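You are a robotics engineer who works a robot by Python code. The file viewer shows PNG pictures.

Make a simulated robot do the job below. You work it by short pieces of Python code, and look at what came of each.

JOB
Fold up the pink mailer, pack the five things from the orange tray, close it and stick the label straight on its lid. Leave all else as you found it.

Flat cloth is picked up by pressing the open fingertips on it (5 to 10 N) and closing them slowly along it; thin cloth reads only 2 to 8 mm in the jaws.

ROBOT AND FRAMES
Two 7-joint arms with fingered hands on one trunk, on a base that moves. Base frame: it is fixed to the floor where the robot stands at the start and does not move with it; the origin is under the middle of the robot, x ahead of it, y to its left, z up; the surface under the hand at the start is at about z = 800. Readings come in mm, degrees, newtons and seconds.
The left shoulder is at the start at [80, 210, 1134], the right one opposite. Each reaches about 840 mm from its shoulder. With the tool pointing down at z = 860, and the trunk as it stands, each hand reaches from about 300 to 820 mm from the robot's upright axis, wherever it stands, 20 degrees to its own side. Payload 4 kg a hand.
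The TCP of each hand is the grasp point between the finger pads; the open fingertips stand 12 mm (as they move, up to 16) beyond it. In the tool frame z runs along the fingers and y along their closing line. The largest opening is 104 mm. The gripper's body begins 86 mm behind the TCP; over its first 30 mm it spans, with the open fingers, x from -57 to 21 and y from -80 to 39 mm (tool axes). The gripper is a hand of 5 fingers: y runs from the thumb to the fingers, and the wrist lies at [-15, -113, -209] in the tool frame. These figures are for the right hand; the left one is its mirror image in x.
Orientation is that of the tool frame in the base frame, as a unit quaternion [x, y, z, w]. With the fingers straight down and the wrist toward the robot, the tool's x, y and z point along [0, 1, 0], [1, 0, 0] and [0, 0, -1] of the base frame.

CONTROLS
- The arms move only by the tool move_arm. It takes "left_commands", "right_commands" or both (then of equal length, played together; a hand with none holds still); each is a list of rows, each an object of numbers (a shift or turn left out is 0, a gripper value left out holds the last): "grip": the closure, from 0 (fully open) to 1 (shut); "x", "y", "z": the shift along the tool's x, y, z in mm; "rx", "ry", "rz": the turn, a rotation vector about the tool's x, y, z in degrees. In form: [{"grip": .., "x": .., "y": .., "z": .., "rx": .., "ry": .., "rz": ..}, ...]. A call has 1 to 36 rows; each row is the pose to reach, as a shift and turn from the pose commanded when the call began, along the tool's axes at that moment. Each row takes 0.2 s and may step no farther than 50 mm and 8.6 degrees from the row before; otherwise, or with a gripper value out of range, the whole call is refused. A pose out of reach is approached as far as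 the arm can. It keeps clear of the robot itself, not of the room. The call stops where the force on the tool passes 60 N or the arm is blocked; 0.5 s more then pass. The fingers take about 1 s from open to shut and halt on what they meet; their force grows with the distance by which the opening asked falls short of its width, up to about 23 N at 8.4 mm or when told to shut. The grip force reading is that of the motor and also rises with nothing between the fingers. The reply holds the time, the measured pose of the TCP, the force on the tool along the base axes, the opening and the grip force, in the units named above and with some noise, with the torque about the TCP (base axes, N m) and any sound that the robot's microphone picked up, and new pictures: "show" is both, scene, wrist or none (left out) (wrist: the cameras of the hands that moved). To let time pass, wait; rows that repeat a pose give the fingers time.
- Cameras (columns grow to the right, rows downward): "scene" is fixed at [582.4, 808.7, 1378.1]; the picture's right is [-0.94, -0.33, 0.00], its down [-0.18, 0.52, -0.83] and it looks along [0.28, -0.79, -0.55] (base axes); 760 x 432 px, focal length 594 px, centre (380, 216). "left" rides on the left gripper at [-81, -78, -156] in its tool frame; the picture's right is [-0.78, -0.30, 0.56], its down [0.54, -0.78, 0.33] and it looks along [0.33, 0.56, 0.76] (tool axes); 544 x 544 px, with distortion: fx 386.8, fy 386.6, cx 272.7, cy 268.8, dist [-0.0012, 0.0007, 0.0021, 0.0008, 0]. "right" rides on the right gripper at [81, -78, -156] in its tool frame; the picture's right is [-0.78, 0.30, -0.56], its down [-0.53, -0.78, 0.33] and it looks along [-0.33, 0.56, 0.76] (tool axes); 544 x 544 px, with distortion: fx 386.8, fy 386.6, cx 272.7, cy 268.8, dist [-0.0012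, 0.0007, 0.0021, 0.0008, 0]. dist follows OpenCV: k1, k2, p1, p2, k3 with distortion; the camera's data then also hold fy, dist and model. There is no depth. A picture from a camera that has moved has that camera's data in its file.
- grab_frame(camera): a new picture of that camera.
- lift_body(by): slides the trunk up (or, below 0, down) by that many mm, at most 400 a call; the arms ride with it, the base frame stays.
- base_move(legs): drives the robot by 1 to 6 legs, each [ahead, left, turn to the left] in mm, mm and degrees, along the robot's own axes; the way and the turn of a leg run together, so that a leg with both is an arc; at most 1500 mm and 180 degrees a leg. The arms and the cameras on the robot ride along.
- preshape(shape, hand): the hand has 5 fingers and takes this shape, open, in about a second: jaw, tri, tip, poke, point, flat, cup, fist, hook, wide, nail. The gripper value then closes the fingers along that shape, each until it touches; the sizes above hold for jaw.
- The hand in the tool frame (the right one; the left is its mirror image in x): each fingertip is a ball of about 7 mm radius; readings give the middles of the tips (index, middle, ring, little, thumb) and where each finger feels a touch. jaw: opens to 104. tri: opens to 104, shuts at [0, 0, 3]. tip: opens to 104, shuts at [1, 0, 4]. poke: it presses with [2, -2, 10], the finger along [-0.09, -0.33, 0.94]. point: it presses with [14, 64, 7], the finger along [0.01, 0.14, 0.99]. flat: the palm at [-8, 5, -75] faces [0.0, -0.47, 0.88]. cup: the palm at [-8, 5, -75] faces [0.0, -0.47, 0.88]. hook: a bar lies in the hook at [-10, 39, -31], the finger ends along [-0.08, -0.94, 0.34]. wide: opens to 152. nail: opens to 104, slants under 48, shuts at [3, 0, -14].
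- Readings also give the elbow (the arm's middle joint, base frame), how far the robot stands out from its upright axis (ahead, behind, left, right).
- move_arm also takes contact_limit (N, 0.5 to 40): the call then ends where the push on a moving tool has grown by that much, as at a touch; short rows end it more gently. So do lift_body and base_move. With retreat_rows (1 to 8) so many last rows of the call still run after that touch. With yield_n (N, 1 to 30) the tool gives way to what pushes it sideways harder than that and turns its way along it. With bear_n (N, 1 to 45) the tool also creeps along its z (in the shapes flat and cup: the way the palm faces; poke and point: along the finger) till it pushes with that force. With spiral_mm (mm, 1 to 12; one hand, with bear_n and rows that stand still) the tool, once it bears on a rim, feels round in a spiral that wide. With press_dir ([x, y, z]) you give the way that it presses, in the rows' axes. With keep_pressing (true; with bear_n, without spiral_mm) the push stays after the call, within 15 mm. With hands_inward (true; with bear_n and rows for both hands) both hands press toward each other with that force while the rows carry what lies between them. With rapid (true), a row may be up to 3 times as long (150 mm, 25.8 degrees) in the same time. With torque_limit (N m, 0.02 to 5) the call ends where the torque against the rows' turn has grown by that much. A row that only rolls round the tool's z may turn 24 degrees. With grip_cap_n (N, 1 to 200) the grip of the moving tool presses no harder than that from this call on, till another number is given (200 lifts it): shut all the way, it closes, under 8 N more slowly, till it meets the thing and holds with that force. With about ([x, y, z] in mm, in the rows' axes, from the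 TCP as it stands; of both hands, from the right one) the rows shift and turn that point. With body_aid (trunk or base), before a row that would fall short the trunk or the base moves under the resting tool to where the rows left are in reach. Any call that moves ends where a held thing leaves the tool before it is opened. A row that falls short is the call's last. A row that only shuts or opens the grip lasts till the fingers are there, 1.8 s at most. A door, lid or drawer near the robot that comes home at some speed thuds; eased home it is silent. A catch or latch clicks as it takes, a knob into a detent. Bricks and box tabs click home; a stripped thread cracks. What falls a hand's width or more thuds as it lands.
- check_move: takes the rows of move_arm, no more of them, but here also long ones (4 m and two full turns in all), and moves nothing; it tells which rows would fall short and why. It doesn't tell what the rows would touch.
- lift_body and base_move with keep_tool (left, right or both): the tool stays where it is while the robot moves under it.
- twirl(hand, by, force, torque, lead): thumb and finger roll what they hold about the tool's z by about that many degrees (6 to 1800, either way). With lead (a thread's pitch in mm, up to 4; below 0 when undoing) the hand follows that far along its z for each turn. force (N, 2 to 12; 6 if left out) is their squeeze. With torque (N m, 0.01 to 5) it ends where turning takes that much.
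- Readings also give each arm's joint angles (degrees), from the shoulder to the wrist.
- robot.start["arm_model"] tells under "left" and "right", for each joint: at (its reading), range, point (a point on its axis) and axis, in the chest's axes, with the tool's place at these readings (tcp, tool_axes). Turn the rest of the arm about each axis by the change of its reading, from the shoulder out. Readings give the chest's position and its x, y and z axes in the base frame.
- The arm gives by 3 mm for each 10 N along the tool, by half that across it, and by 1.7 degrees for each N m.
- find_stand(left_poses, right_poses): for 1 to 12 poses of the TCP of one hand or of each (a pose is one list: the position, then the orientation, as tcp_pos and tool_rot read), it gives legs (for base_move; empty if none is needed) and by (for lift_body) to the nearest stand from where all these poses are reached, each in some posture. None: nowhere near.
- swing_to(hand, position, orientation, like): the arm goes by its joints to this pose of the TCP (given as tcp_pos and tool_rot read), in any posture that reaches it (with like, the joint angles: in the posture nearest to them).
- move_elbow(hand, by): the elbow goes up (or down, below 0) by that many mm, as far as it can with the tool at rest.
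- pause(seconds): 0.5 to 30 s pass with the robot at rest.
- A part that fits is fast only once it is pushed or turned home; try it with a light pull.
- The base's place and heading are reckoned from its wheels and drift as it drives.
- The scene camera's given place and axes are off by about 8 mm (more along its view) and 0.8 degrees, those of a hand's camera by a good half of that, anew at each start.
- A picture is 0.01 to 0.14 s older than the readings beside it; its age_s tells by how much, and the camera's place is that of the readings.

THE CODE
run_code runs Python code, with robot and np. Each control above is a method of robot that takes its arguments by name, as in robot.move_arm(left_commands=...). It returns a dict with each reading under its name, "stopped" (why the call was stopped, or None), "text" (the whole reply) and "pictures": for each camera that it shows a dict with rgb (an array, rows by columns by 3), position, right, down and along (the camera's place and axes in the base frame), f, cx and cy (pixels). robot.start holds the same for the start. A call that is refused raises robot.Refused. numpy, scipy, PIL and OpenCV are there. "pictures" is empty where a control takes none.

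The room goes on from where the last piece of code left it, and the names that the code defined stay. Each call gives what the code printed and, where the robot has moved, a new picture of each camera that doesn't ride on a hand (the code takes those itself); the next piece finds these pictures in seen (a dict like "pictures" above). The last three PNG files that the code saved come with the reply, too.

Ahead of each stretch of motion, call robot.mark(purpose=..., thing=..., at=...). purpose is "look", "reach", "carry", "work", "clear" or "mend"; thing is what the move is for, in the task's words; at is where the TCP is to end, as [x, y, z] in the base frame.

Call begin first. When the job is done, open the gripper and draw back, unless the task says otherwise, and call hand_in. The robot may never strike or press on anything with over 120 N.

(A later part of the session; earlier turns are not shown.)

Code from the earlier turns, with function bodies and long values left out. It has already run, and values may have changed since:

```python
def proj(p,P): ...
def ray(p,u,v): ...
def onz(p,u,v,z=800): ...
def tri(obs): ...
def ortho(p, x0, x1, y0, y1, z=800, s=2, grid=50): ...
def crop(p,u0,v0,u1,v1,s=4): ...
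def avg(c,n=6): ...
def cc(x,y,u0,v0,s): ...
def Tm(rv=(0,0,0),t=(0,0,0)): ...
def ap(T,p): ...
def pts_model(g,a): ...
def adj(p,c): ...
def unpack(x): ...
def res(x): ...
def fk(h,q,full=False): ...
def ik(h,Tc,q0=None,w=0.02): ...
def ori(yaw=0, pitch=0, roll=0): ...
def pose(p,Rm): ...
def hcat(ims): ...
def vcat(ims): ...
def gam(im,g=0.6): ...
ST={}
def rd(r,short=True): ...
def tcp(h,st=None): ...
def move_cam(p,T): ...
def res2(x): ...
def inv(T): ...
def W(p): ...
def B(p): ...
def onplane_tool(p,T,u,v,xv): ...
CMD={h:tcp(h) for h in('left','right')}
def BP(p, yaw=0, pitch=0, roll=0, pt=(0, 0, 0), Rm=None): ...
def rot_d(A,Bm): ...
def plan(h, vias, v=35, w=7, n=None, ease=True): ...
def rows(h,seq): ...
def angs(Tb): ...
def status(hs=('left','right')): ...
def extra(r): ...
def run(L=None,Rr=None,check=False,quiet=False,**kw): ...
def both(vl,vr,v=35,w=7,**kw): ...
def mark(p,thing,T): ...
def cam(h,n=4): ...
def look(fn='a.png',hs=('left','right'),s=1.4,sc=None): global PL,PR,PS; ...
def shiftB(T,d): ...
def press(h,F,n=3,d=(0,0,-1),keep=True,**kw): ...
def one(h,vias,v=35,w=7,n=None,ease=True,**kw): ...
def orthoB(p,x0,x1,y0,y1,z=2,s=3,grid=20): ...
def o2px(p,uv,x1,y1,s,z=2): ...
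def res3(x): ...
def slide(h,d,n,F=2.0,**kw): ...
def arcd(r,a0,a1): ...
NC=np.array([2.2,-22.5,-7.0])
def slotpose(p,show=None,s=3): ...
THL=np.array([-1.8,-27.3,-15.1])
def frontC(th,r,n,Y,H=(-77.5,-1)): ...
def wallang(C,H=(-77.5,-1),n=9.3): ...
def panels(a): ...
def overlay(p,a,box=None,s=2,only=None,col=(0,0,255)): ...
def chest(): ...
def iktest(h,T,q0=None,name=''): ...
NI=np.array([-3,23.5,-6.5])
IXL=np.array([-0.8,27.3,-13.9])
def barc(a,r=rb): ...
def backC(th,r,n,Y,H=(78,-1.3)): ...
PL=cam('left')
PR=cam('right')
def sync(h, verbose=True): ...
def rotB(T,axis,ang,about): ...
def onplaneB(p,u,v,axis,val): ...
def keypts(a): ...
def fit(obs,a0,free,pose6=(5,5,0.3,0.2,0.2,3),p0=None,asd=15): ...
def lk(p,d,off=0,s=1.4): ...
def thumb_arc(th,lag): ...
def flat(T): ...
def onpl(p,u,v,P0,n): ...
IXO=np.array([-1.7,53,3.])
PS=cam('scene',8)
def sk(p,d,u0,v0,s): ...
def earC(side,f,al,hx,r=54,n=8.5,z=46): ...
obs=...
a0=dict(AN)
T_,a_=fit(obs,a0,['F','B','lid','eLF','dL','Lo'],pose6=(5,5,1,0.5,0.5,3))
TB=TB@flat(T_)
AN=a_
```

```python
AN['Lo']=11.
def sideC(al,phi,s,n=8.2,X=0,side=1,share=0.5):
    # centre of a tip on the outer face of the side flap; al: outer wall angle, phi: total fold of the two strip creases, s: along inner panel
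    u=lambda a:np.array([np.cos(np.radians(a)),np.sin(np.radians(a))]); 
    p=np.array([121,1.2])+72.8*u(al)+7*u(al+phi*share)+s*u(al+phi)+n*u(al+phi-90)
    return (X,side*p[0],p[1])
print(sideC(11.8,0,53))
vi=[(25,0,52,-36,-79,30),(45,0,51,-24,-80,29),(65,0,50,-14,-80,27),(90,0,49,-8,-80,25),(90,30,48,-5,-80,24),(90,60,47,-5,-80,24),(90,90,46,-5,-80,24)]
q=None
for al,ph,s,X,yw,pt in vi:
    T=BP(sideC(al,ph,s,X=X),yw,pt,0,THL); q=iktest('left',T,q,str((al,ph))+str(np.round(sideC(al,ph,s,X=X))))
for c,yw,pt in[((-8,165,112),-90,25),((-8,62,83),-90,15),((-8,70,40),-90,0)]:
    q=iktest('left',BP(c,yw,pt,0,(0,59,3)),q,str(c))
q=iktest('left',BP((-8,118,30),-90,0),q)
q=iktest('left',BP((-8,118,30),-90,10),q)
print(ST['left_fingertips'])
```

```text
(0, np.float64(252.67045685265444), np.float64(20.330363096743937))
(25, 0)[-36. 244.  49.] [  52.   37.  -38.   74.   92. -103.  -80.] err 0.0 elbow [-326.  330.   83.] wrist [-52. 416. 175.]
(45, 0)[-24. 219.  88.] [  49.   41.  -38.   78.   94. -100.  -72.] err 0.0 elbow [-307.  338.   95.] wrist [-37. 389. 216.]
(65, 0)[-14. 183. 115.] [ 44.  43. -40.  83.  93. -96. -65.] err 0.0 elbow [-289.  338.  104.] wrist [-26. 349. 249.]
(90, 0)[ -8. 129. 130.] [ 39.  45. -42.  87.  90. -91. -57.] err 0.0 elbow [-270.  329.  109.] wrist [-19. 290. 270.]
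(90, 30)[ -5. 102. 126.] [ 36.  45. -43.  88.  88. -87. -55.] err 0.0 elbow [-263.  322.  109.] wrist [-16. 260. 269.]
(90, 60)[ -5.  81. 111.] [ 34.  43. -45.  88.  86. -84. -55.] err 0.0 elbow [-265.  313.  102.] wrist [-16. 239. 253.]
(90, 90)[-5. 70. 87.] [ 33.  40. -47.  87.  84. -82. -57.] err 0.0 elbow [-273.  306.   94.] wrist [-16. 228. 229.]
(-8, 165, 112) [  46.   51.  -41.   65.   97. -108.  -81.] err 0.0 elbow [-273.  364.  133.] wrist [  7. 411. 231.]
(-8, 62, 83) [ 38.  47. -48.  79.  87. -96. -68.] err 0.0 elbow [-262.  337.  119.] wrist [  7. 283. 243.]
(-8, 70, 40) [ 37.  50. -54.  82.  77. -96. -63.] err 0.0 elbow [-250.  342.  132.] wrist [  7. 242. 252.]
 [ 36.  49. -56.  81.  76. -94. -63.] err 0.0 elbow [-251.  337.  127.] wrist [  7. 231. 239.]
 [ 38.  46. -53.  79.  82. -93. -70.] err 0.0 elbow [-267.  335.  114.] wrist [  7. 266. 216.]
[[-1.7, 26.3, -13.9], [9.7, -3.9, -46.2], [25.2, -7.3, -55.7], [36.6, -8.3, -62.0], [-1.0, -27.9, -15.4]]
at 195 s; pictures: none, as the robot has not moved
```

```python
sync('left')
mark('work','front wall of the pink mailer, held upright',shiftB(CMD['right'],(11,0,0)))
r=slide('right',(11,0,0),3,F=13,keep_pressing=True)
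vi=[(25,0,52,-36,-79,30),(45,0,51,-24,-80,29),(65,0,50,-14,-80,27),(80,0,49,-10,-80,26),(90,5,49,-8,-80,25),(90,25,48,-6,-80,24),(90,45,47,-5,-80,24)]
Ts=[BP(sideC(al,ph,s,X=X),yw,pt,0,THL) for al,ph,s,X,yw,pt in vi]
mark('work','left side wall of the pink mailer',Ts[-1])
r=one('left',Ts,v=16)
status(['right'])
look('a.png',sc=(380,20,700,320,4))
```

```text
sync left cmd-measured [-0.3 -0.5  0.4] 0.21 cmd-tracked [-0.2 -0.1 -0. ] 0.05
  > left_touch: [-, -, -, -, [-4.0, -22.7, -19.6]]
  > right_still pressing with: 13
  > right_touch: [[6.5, -2.7, 2.6], [-10.3, -5.6, 2.0], [-25.9, -6.6, -0.6], -, [-0.4, -6.0, 3.1]]
  > right joints allow a turn about the tool's z of: [190.0, -90.0]
right tcp [-73.1 -44.6  44.4] ypr [6.1 9.  0.4] F [-3.8  2.9 13.5] gap 0.0 gf 14.0 idx [-72.3 -38.6  40.4] thumb [-84.3 -44.8  40. ] q [-58, 4, 18, 124, -27, -89, 29] err 0.0
  > left_touch: [-, -, -, -, [-7.8, -22.7, -8.7]]
  > right_still pressing with: 13
  > right_touch: [[3.1, -2.0, 3.0], [-8.2, -3.8, 2.0], [-25.6, -7.2, 0.0], -, [-1.0, -6.1, 2.6]]
  > left joints allow a turn about the tool's z of: [130.0, -120.0]
left tcp [  1.1  60.3 118.9] ypr [-79.8  24.   -0.2] F [-0.5  2.2  1.5] gap 40.7 gf 0.1 idx [  2.7  41.9 142.3] thumb [ -6.6  91.4 120.3] q [34, 43, -43, 89, 86, -87, -54] err 2.4
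right tcp [-73.4 -44.6  43.6] ypr [6.1 9.1 0.3] F [-2.1  2.4 12.6] gap 0.0 gf 14.3 idx [-71.7 -41.4  39.6] thumb [-83.9 -45.3  39.1] q [-58, 4, 18, 124, -27, -89, 29] err 0.9
at 200 s; pictures: scene, a.png, s.png
```

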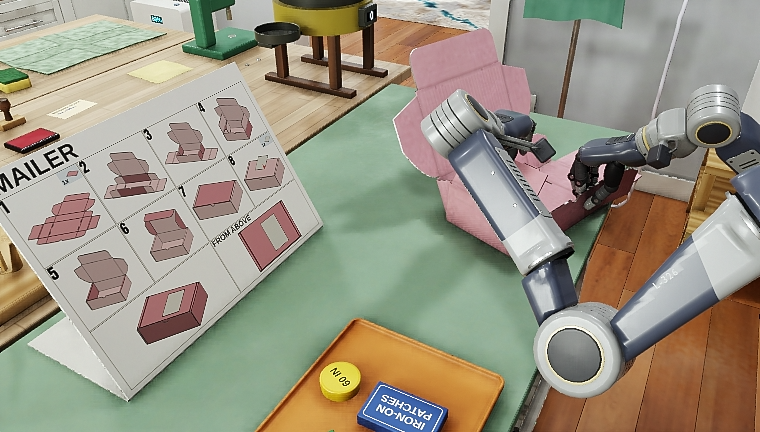

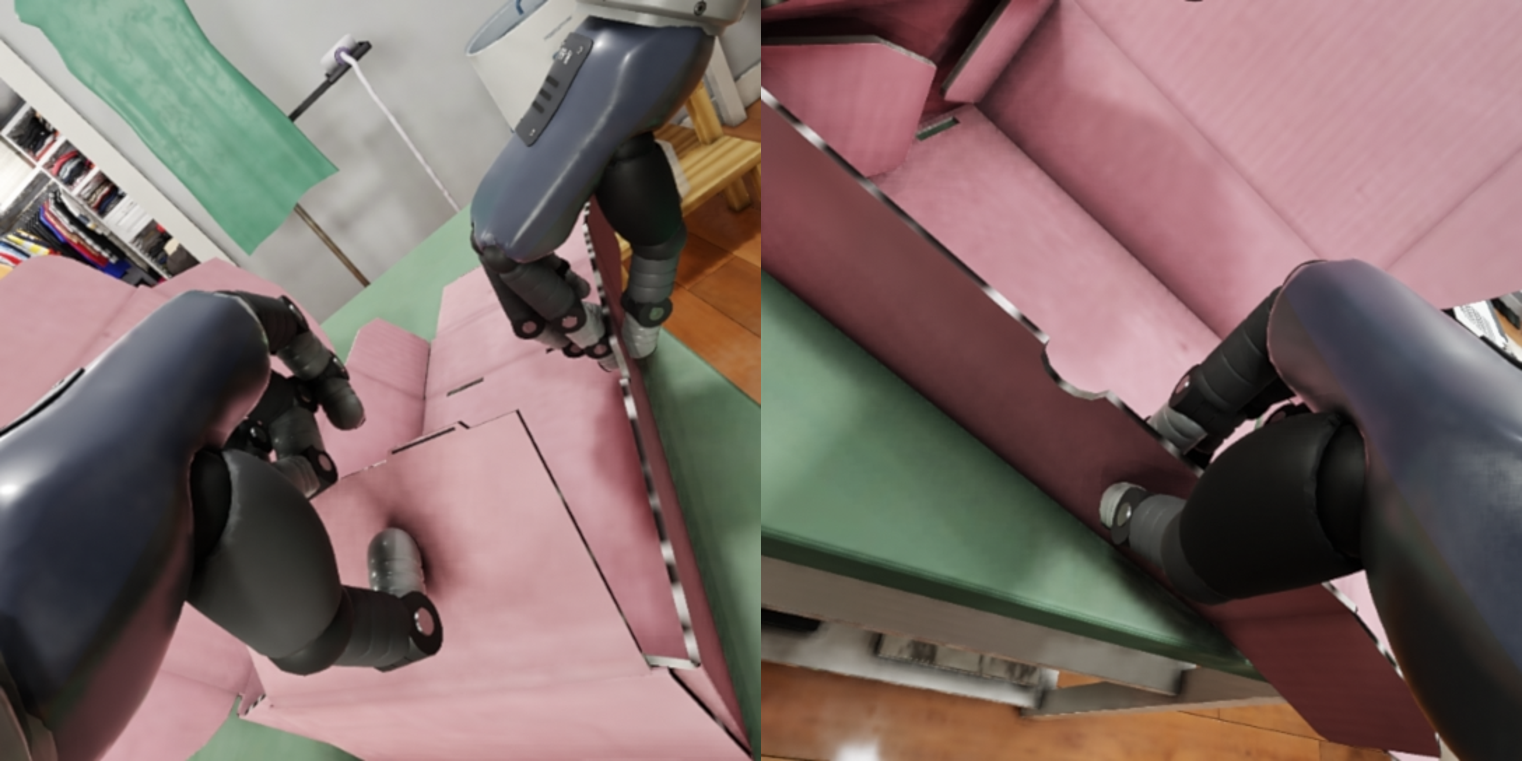

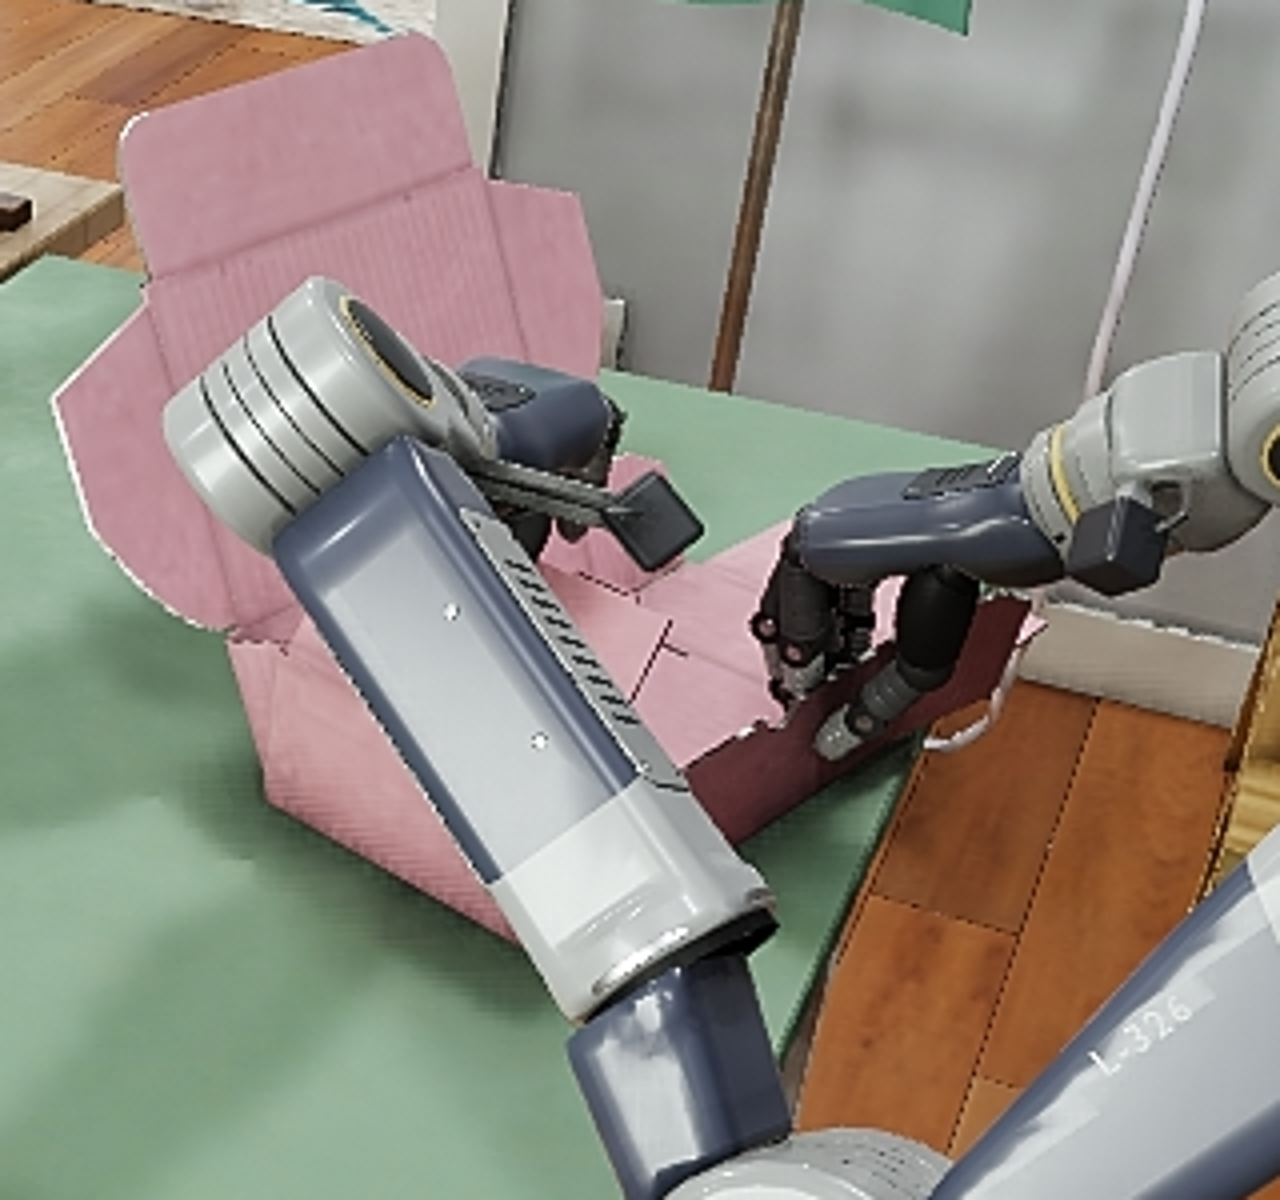

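```python
obs=lk(PR,dict(s0LB=(918,139),s1LB=(958,120),baseLB=(972,102),nL=(1046,346),nR=(1108,393),e1LF=(937,65),e2LF=(878,38),ebLB=(945,97),lid0R=(1366,266)),761)+lk(PL,dict(s0RB=(482,379),s1RB=(448,393),innLF=(519,410),outLF=(668,671),e0LF=(698,664),outLB=(243,716),topRB=(324,330),e1RB=(401,330),e2RB=(377,319),innRB=(443,288)))
obs+=sk(PS,dict(d1L=(54,402),lid1L=(142,287),lid1R=(482,166),d1R=(574,194),baseLB=(268,800),topLB=(229,641),innLF=(671,620),s0RF=(688,655)),380,20,4)
obs=[o for o in obs if o[1] not in('topRB','s0RF')]
a0=dict(AN); a0.update(eLF=95,eLB=100,F=88,B=67,Lo=92,Lt=22,Li=22)
T_,a_=fit(obs,a0,['F','B','lid','eLF','eLB','Lo','Lt','Li'],pose6=(10,10,2,2,2,8))
TB0=TB.copy(); TB=TB@T_; AN=a_
hcat([overlay(PL,AN,s=1),overlay(PR,AN,s=1)]).resize((1632,816)).save('a.png'); overlay(PS,AN,(380,20,700,320),4).save('s.png'); TB=TB0@flat(T_); status()
```

```text
pose [ 6.5 -6.8 -0.5 -0.   0.5 -3.7] angles {'F': 82.2, 'B': 67.2, 'lid': -3.3, 'eLF': 105.2, 'eLB': 99.5, 'Lo': 91.2, 'Lt': 21.4, 'Li': 18.8} res px [ 2.1  1.3  3.4  5.5  3.4  0.4  0.6  0.5 21.2  0.9  1.8  0.   1.2  5.4 19.4 18.7 12.9  1.2  0.1  1.1  0.5  1.2  1.   1.   1.3]
left tcp [ -9.8  66.7 118.9] ypr [-76.1  24.   -0.2] F [-0.6  2.2  1.5] gap 40.7 gf 0.1 idx [ -7.   48.4 142.3] thumb [-19.5  97.2 120.3] q [34, 43, -43, 89, 86, -87, -54] err 2.4
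right tcp [-77.3 -42.8  43.6] ypr [9.8 9.1 0.3] F [-2.3  2.3 12.6] gap 0.0 gf 14.3 idx [-75.8 -39.6  39.6] thumb [-87.8 -44.2  39.1] q [-58, 4, 18, 124, -27, -89, 29] err 0.9
at 200 s; pictures: a.png, s.png
```

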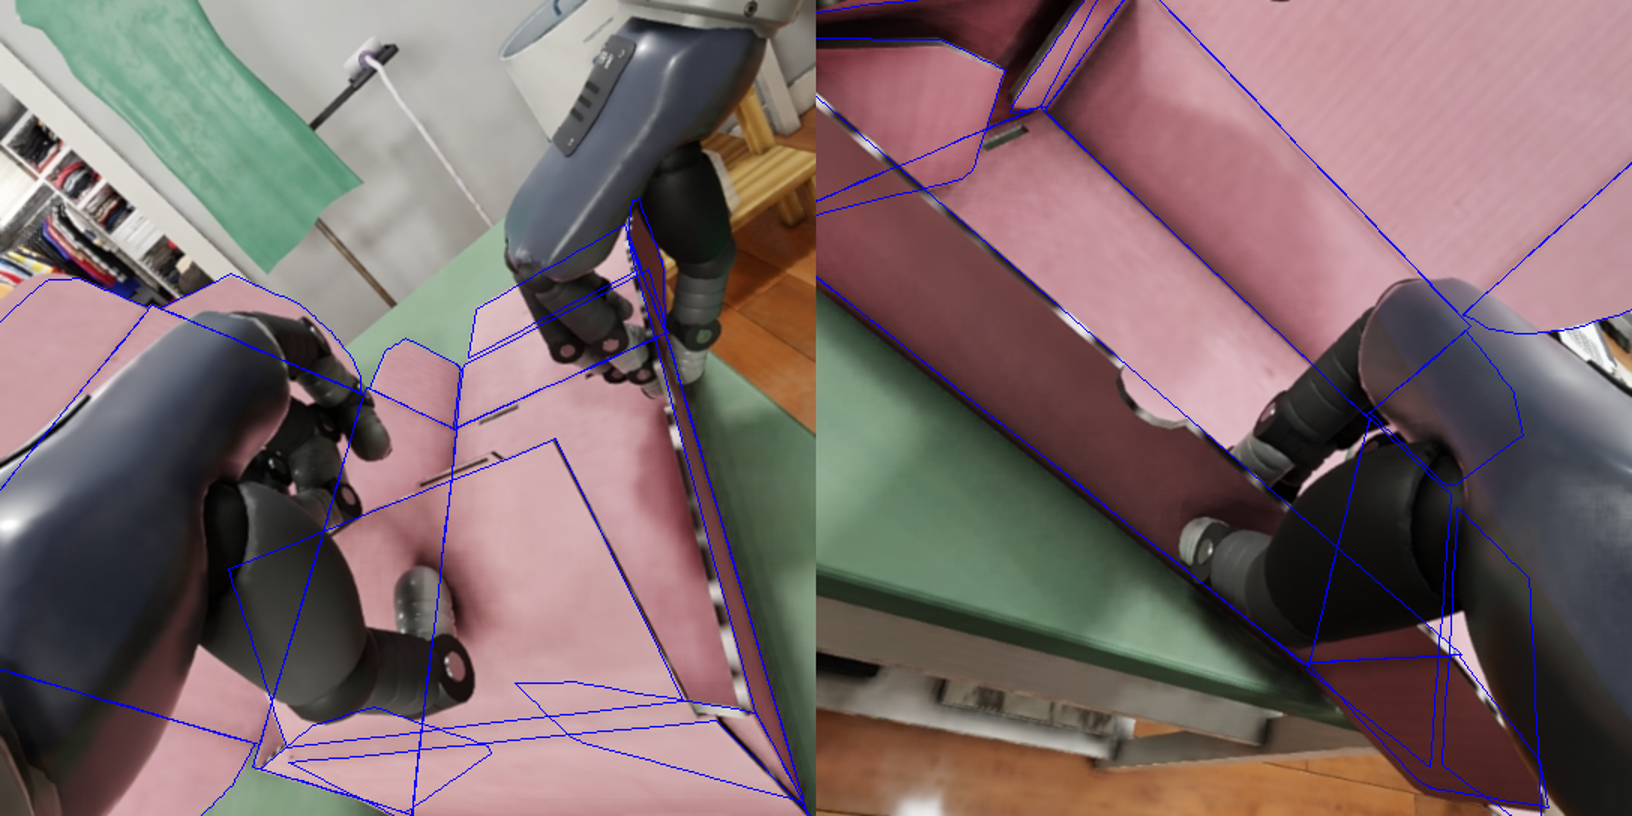

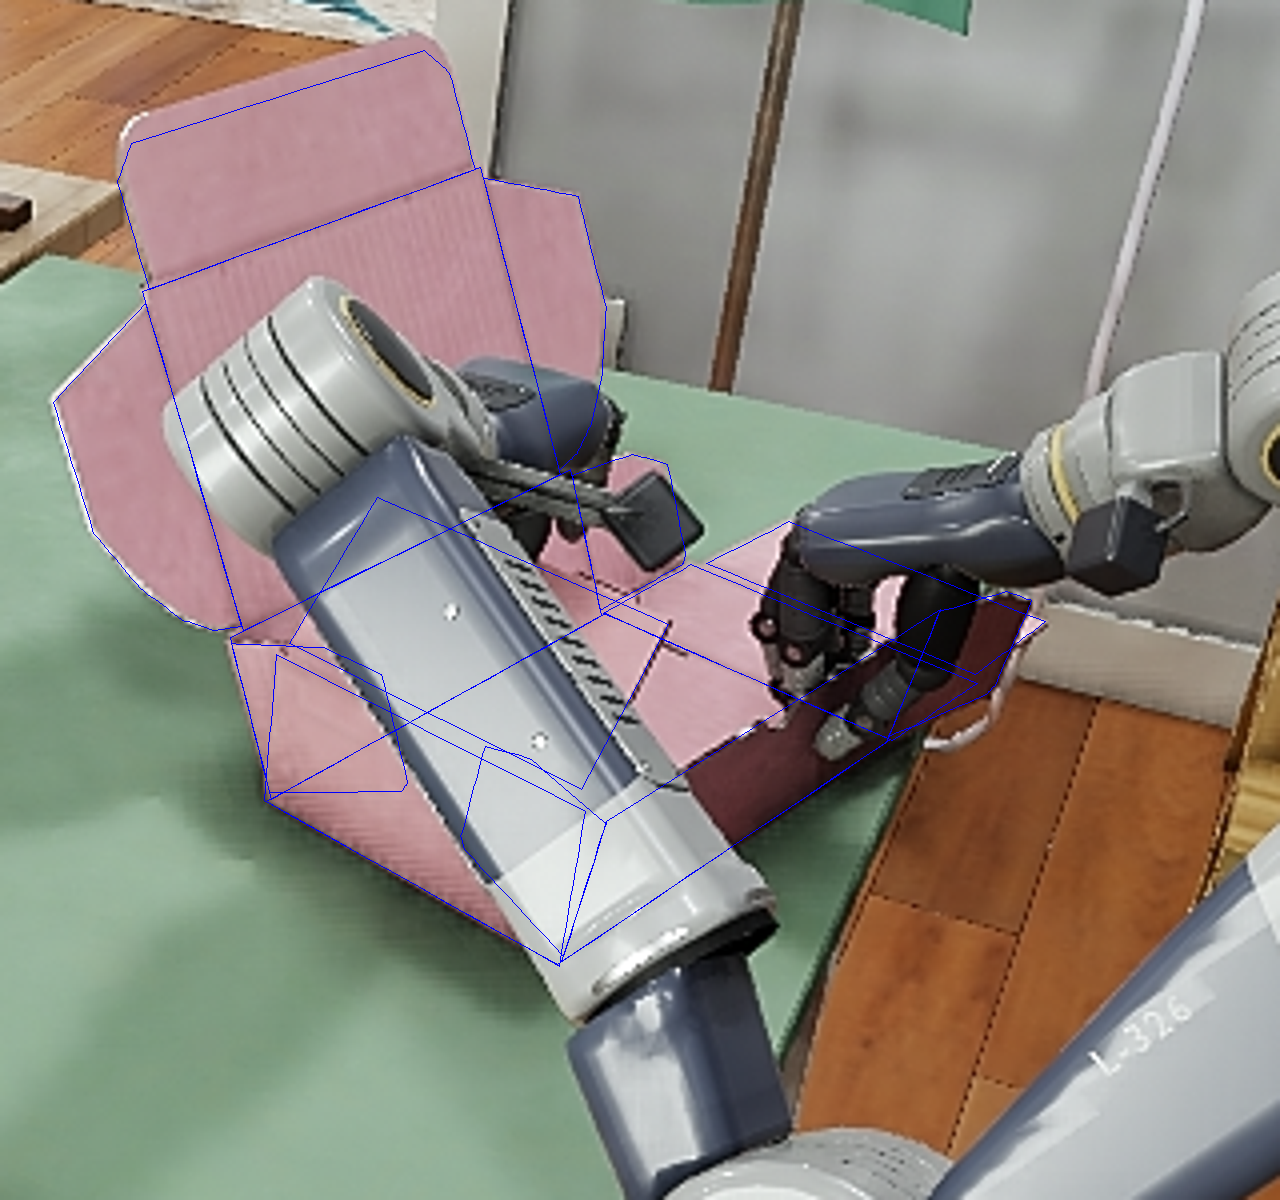

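```python
Ts=[BP(sideC(91,ph,s,X=-19),-77,24,0,THL) for ph,s in[(58,48),(75,47),(92,46)]]
mark('work','left inner wall of the pink mailer',Ts[-1])
r=one('left',Ts,v=8,contact_limit=7)
status(['right'])
look('a.png',sc=(380,20,700,320,4))
```

```text
> left_touch: [-, -, -, -, [-0.4, -29.7, -7.4]]
  > right_still pressing with: 13
  > right_touch: [[6.0, -1.3, 3.7], [-8.7, -4.1, 2.0], [-25.8, -7.0, -0.8], -, [-0.6, -5.6, 1.7]]
  > left joints allow a turn about the tool's z of: [140.0, -130.0]
  > stopped in row 8 (left hand): the force on the tool changed by as much as was asked; the commanded pose now lies on the row's line, as far along as the tool got
STOPPED stopped in row 8 (left hand): the force on the tool changed by as much as was asked; the commanded pose now lies on the row's line, as far along as the tool got
left tcp [-10.3  39.1  94.5] ypr [-77.   23.6   0.2] F [1.  1.3 3.9] gap 41.0 gf 0.1 idx [ -7.8  20.6 117.8] thumb [-20.3  69.4  96.9] q [32, 40, -44, 89, 83, -84, -55] err 0.0
right tcp [-76.7 -44.   43.1] ypr [9.7 9.1 0.3] F [-2.1  0.3 12.1] gap 1.2 gf 13.8 idx [-74.8 -38.5  39.8] thumb [-87.2 -45.1  39.2] q [-58, 4, 18, 124, -27, -88, 29] err 1.7
at 202 s; pictures: scene, a.png, s.png
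```

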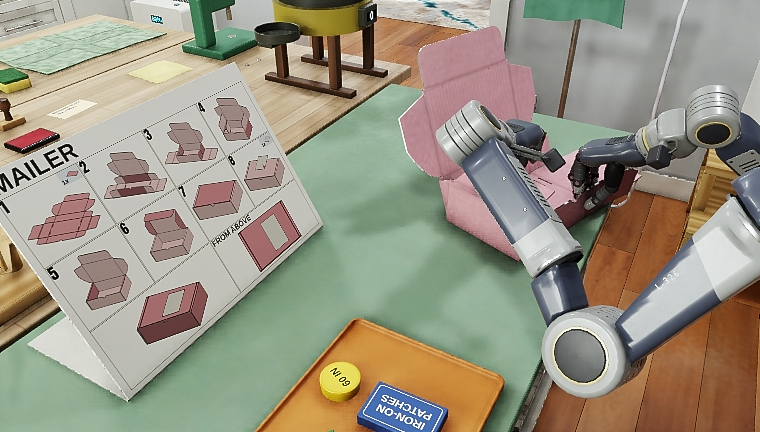

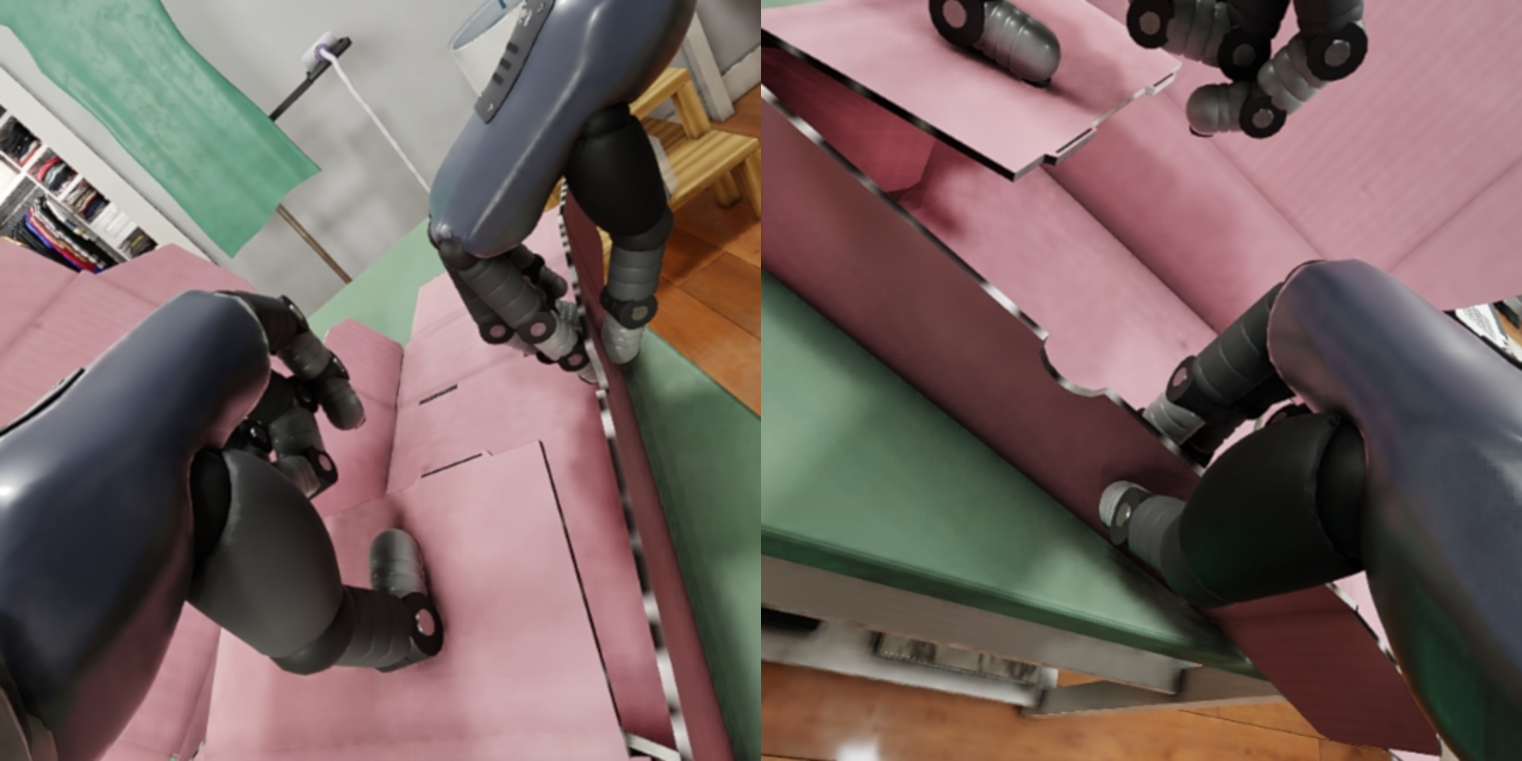

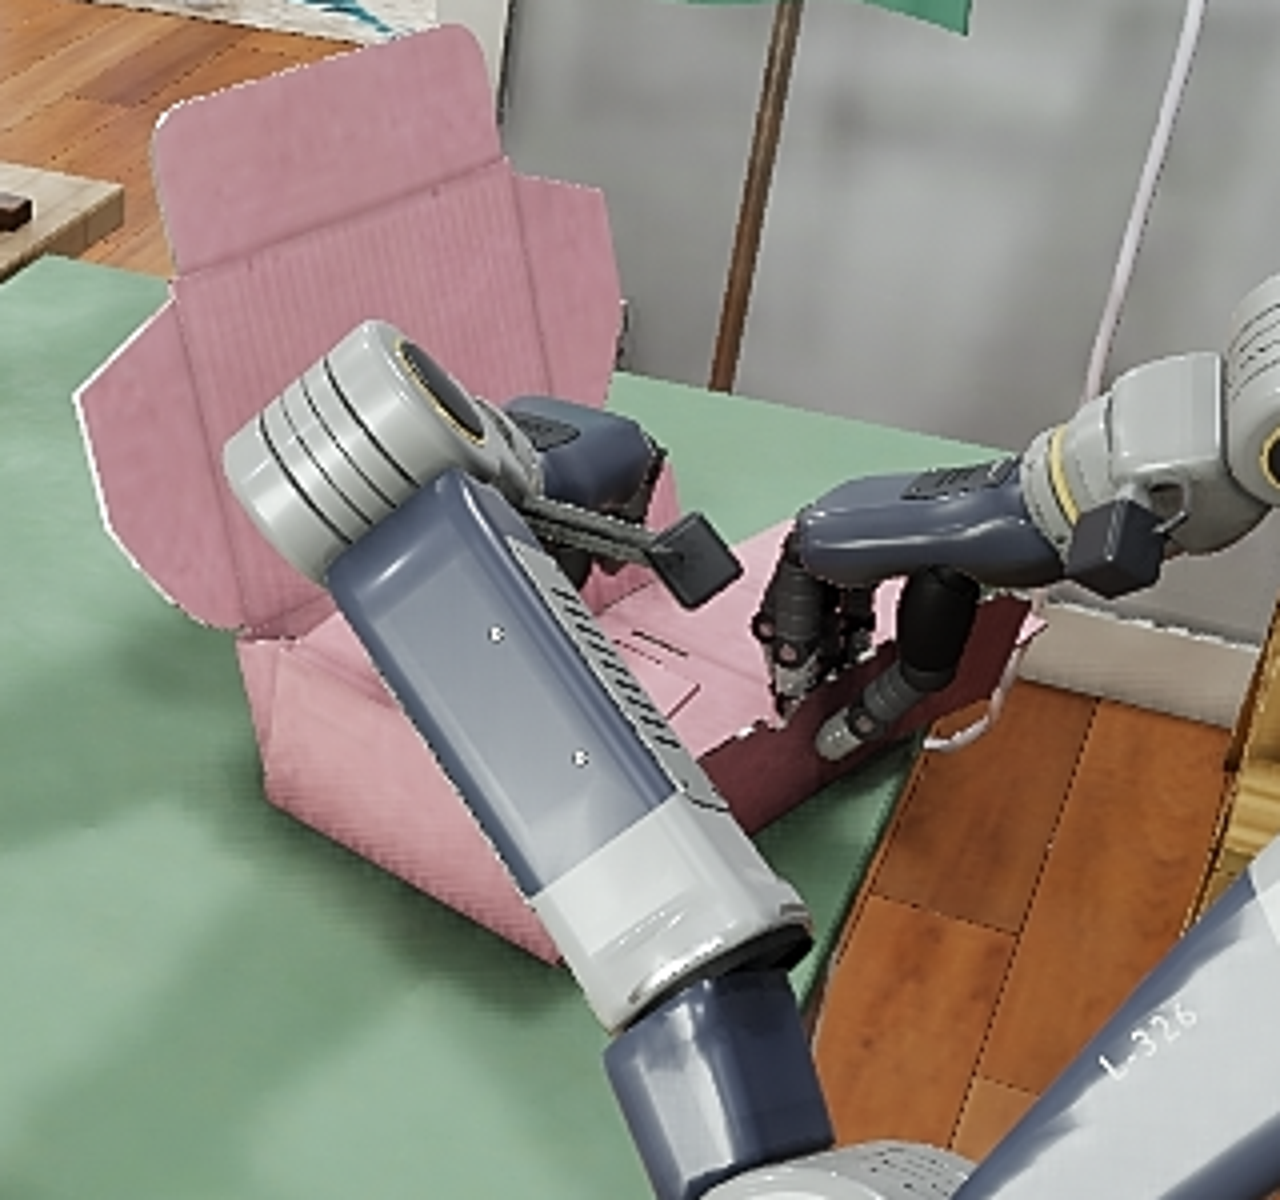

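```python
obs=lk(PR,dict(nL=(1045,343),nR=(1107,390),innLF=(1013,175),innLB=(1180,66),lid0R=(1360,262)),761)+lk(PL,dict(s0RB=(457,386),s1RB=(420,403),innLF=(541,440),outLF=(628,757),e0LF=(676,758),e1RB=(360,322),innRB=(421,288)))
obs+=sk(PS,dict(d1L=(75,397),lid1L=(170,283),lid1R=(507,157),d1R=(601,188),baseLB=(268,800),topLB=(238,641),innLF=(700,682),baseLF=(560,962),s1RF=(688,655),s0RF=(633,632)),380,20,4)
obs=[o for o in obs if o[1] not in('s1RF','s0RF','innRB','e1RB')]
a0=dict(AN); a0.update(Lt=35,Li=45,B=71)
T_,a_=fit(obs,a0,['F','B','lid','Lo','Lt','Li'],pose6=(10,10,1,1,1,8))
TB0=TB.copy(); TB=TB@T_; AN=a_
hcat([overlay(PL,AN,s=1),overlay(PR,AN,s=1)]).resize((1632,816)).save('a.png'); TB=TB0@flat(T_); status()
TLi=inv(tcp('left'))
for nm,(u,v) in dict(thIP=(957,12),thTip=(1040,55),ixDIP=(1263,117),ixPIP=(1339,52),ixTip=(1208,105)).items():
    o=ap(TLi,PR['position']); d=TLi[:3,:3]@ray(PR,(u-761)/1.4,v/1.4); 
    print(nm,o,d)
X,e=tri([(PR,(957-761)/1.4,12/1.4),(PL,424/1.4,622/1.4)]); print(ap(TLi,X),e)
```

```text
pose [ 2.   0.4 -0.7  0.4 -0.1 -0.4] angles {'F': 82.7, 'B': 61.6, 'lid': 10.7, 'Lo': 92.5, 'Lt': 27.9, 'Li': 49.6} res px [ 9.2  6.6  3.2  1.6 22.3  0.7  0.4  6.1  9.9  7.3  1.1  0.2  1.6  1.5  2.5  5.8  4.1  0.7]
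left tcp [-12.5  38.6  94.5] ypr [-76.6  23.6   0.2] F [1.  1.3 3.9] gap 41.0 gf 0.1 idx [ -9.9  20.1 117.8] thumb [-22.7  68.9  96.9] q [32, 40, -44, 89, 83, -84, -55] err 0.0
right tcp [-78.4 -44.9  43.1] ypr [10.1  9.1  0.3] F [-2.1  0.3 12.1] gap 1.2 gf 13.8 idx [-76.6 -39.4  39.8] thumb [-88.8 -46.1  39.2] q [-58, 4, 18, 124, -27, -88, 29] err 1.7
thIP [-177.7   16.4  -85.5] [ 0.9 -0.4  0.3]
thTip [-177.7   16.4  -85.5] [ 0.9 -0.2  0.4]
ixDIP [-177.7   16.4  -85.5] [0.9 0.1 0.4]
ixPIP [-177.7   16.4  -85.5] [0.9 0.2 0.3]
ixTip [-177.7   16.4  -85.5] [0.9 0.  0.4]
[ -9.8 -52.1 -20.8] [0.6453049484307423, 0.6453049484307263]
at 202 s; pictures: a.png
```

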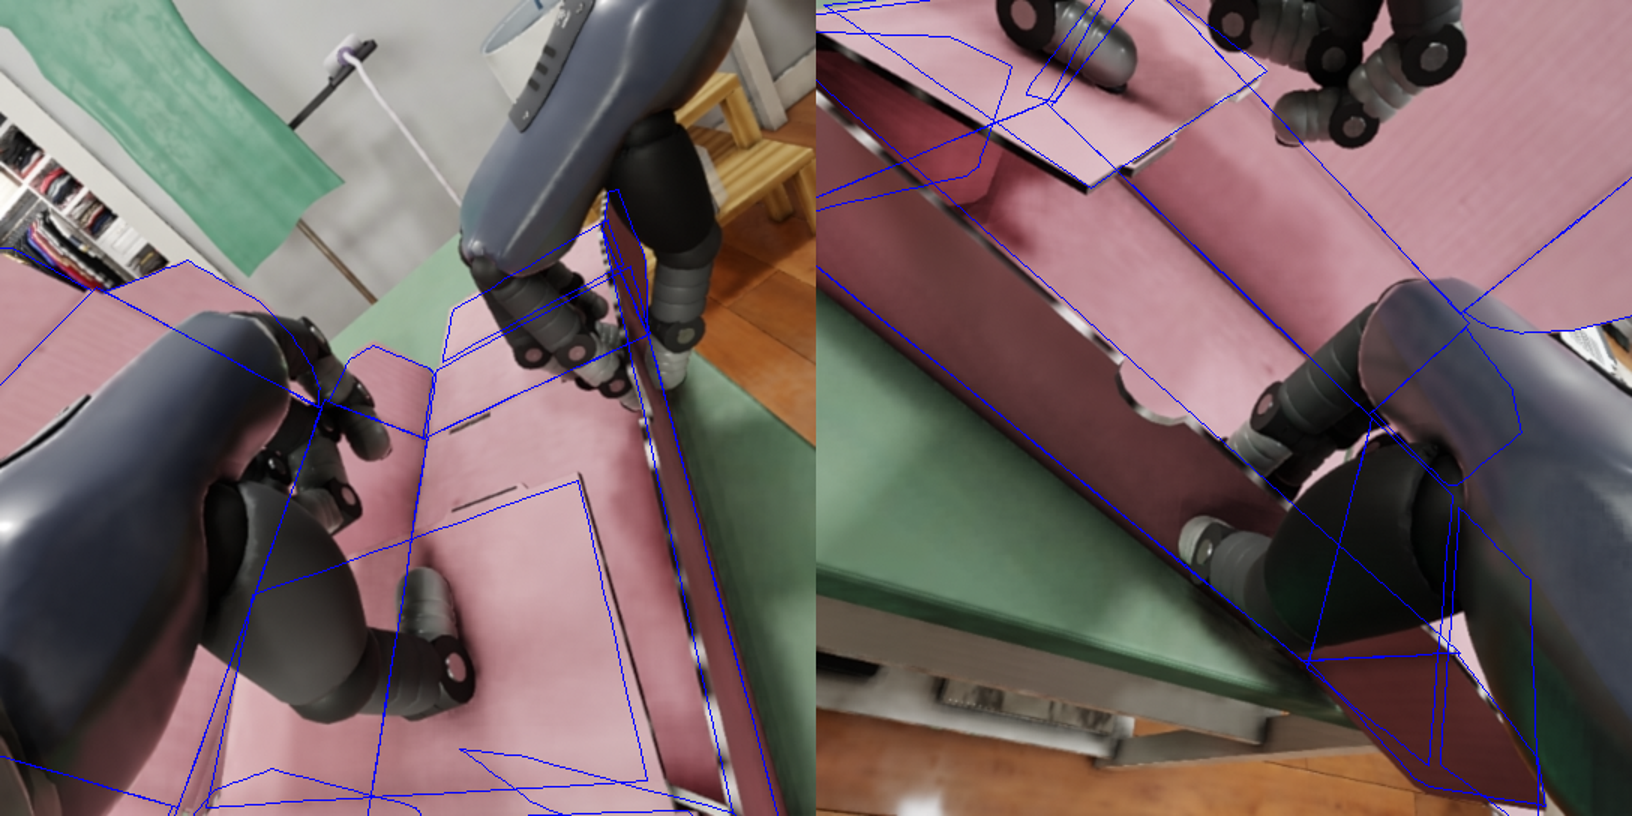

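```python
sync('left')
Ts=[BP((-22,y,z),yw,pt,0,THL) for y,z,yw,pt in[(92,117,-77,24),(130,126,-78,25),(180,122,-80,27),(225,135,-83,29),(262,138,-86,30)]]
iktest('left',Ts[-1])
mark('reach','left side wall of the pink mailer',Ts[-1])
r=one('left',Ts,v=26)
status(['right'])
look('a.png',sc=(380,20,700,320,4))
```

```text
sync left cmd-measured [-0.3  0.7 -3.5] 0.33 cmd-tracked [-0.3  0.7 -3.5] 0.33
 [  42.   56.  -35.   60.  101. -111.  -78.] err 0.0 elbow [-284.  352.  152.] wrist [-17. 434. 263.]
  > right_still pressing with: 13
  > right_touch: [[5.1, -2.4, 3.8], [-9.0, -4.9, 2.0], [-26.4, -5.9, -0.6], -, [0.3, -5.8, 2.8]]
  > left joints allow a turn about the tool's z of: [70.0, -270.0]
left tcp [-15.8 232.2 139.5] ypr [-85.8  30.2  -0. ] F [ 0.1 -0.4 -0.5] gap 41.0 gf 0.1 idx [-16.3 216.4 164.7] thumb [-20.3 263.1 138. ] q [44, 58, -40, 60, 106, -108, -78] err 2.7
right tcp [-78.3 -44.4  43.1] ypr [10.1  9.1  0.3] F [-2.4 -0.3 12.9] gap 0.1 gf 13.8 idx [-76.1 -39.8  38.9] thumb [-88.7 -45.7  38.7] q [-58, 4, 18, 124, -27, -88, 29] err 1.5
at 205 s; pictures: scene, a.png, s.png
```

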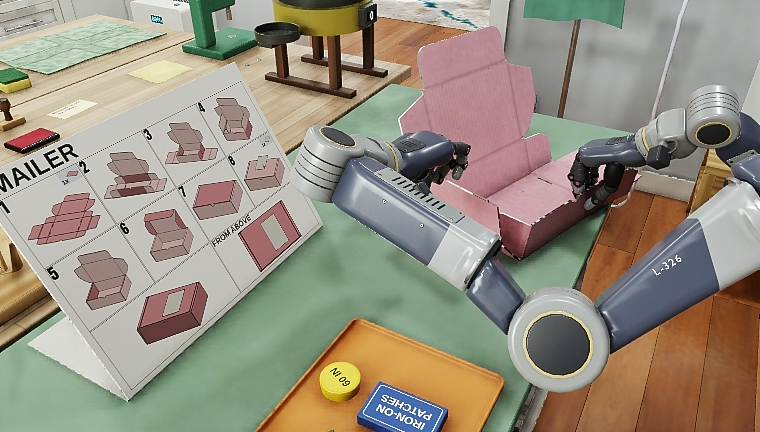

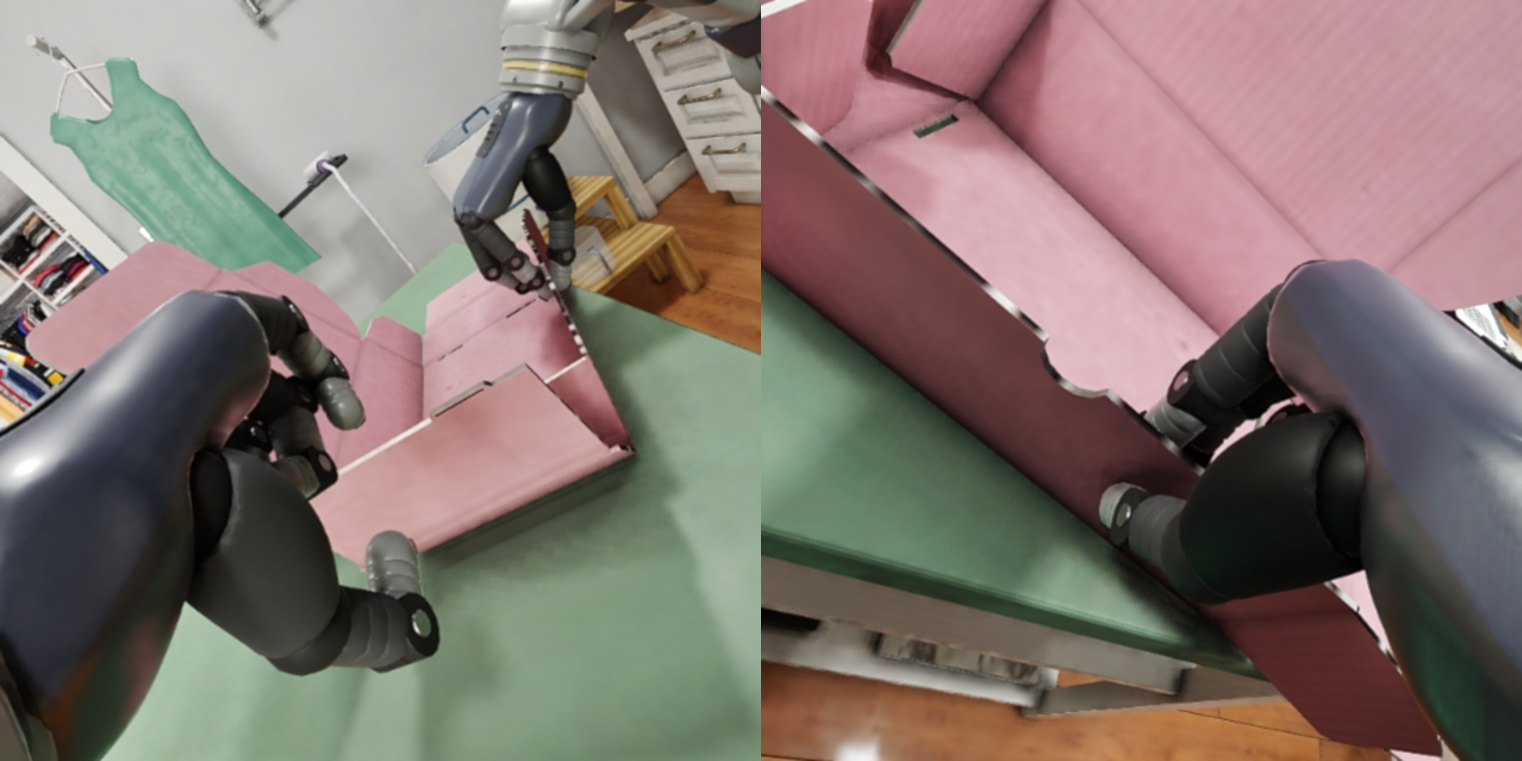

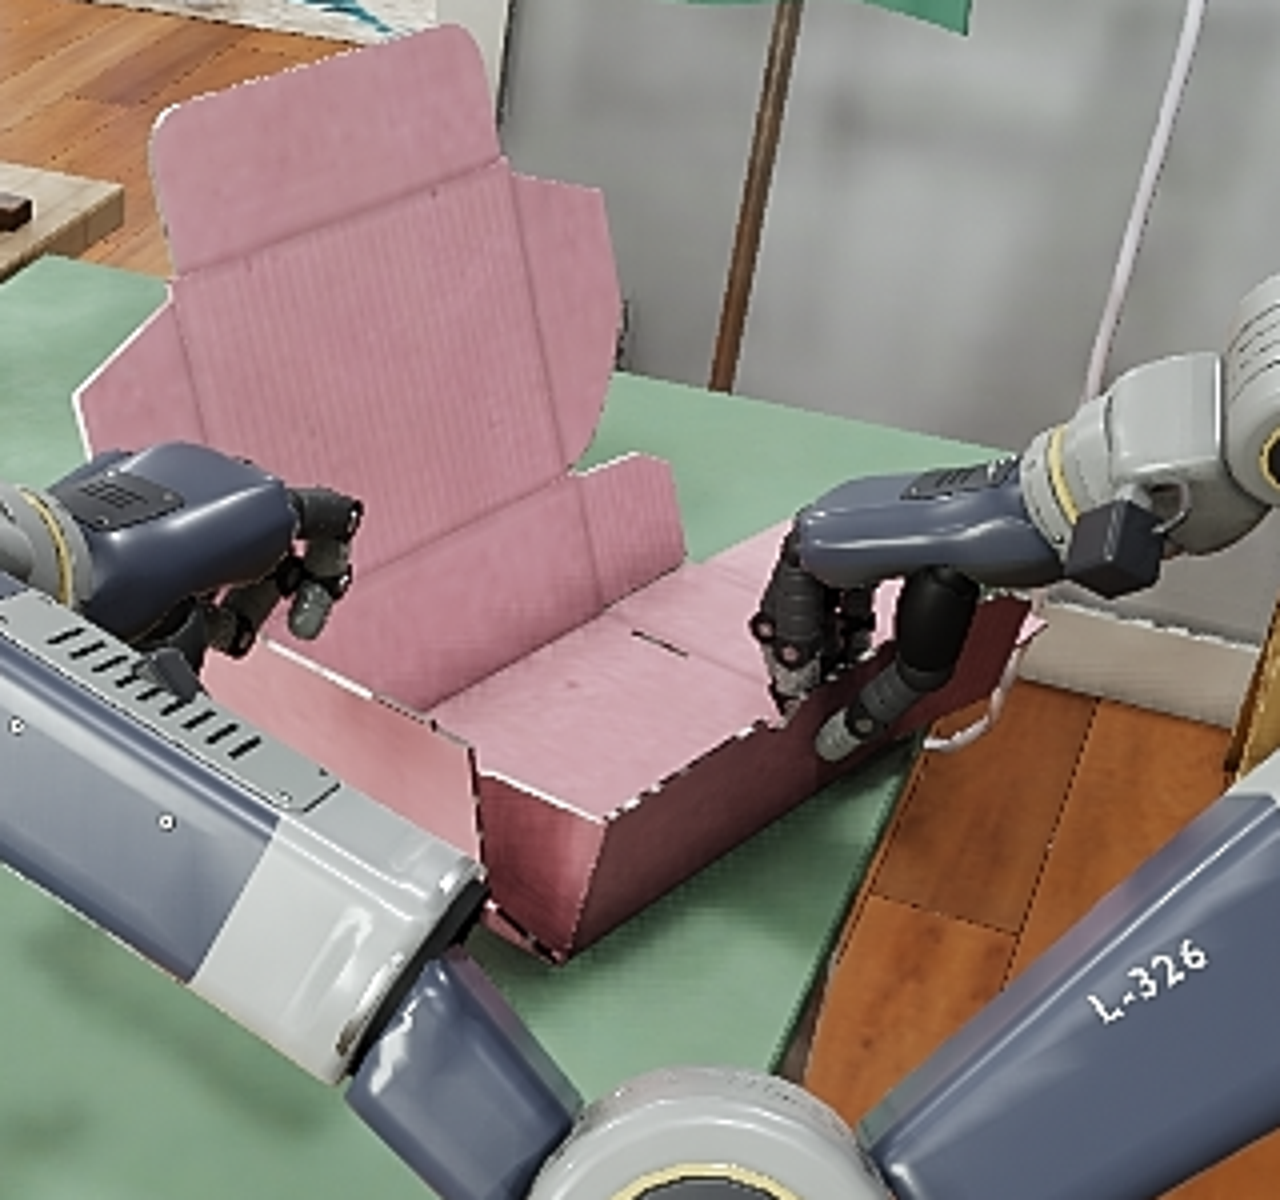

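```python
obs=lk(PR,dict(nL=(1045,343),nR=(1107,390),s0LB=(915,134),s1LB=(956,116),baseLB=(972,101),ebLB=(888,62)),761)+lk(PL,dict(s0RB=(462,345),s1RB=(438,360),s0RF=(507,317),innLF=(527,364),outLF=(629,451),e0LF=(585,358)))
obs+=sk(PS,dict(d1L=(77,398),lid1L=(170,283),lid1R=(507,158),d1R=(601,188),innLF=(472,748),outLF=(490,908),baseLF=(562,962),e0LF=(606,822),e2LF=(484,772),s0RB=(688,655),s1RB=(633,632),topRB=(578,474),e2RB=(637,453),e1RB=(670,462)),380,20,4)
a0=dict(AN); a0.update(Lo=45,Lt=15,Li=30,B=71,lid=-2,eLF=88,eLB=85)
T_,a_=fit(obs,a0,['F','B','lid','Lo','Lt','Li','eLF','eLB','eRB'],pose6=(10,10,1,1,1,8))
TB0=TB.copy(); TB=TB@T_; AN=a_
hcat([overlay(PL,AN,s=1),overlay(PR,AN,s=1)]).resize((1632,816)).save('a.png'); overlay(PS,AN,(380,20,700,320),4).save('s.png'); TB=TB0@flat(T_); status()
print(keypts(AN)['innLF'],keypts(AN)['outLF'],keypts(AN)['e2LB'],keypts(AN)['e2LF'])
```

```text
pose [-2.1  2.2 -0.7 -0.4  0.3  0.3] angles {'F': 81.8, 'B': 71.4, 'lid': -2.1, 'Lo': 46.3, 'Lt': 11.0, 'Li': 24.9, 'eLF': 82.1, 'eLB': 81.1, 'eRB': -0.9} res px [4.4 0.6 1.2 0.5 2.2 0.  1.8 0.6 0.2 1.7 2.9 6.6 1.7 1.8 1.1 0.9 1.4 2.4 1.3 2.3 3.  1.2 1.  1.1 0.3 0.4]
left tcp [-12.3 230.1 139.5] ypr [-86.2  30.2  -0. ] F [ 0.1 -0.4 -0.5] gap 41.0 gf 0.1 idx [-12.9 214.3 164.7] thumb [-16.6 261.  138. ] q [44, 58, -40, 60, 106, -108, -78] err 2.7
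right tcp [-76.4 -46.1  43.1] ypr [9.8 9.1 0.3] F [-2.4 -0.3 12.9] gap 0.1 gf 13.8 idx [-74.2 -41.5  38.9] thumb [-86.8 -47.4  38.7] q [-58, 4, 18, 124, -27, -88, 29] err 1.5
[-71.3 184.5 128.8] [-78.6 171.3  53.8] [ 55.  125.3  79.9] [-41.  124.5  74.6]
at 205 s; pictures: a.png, s.png
```

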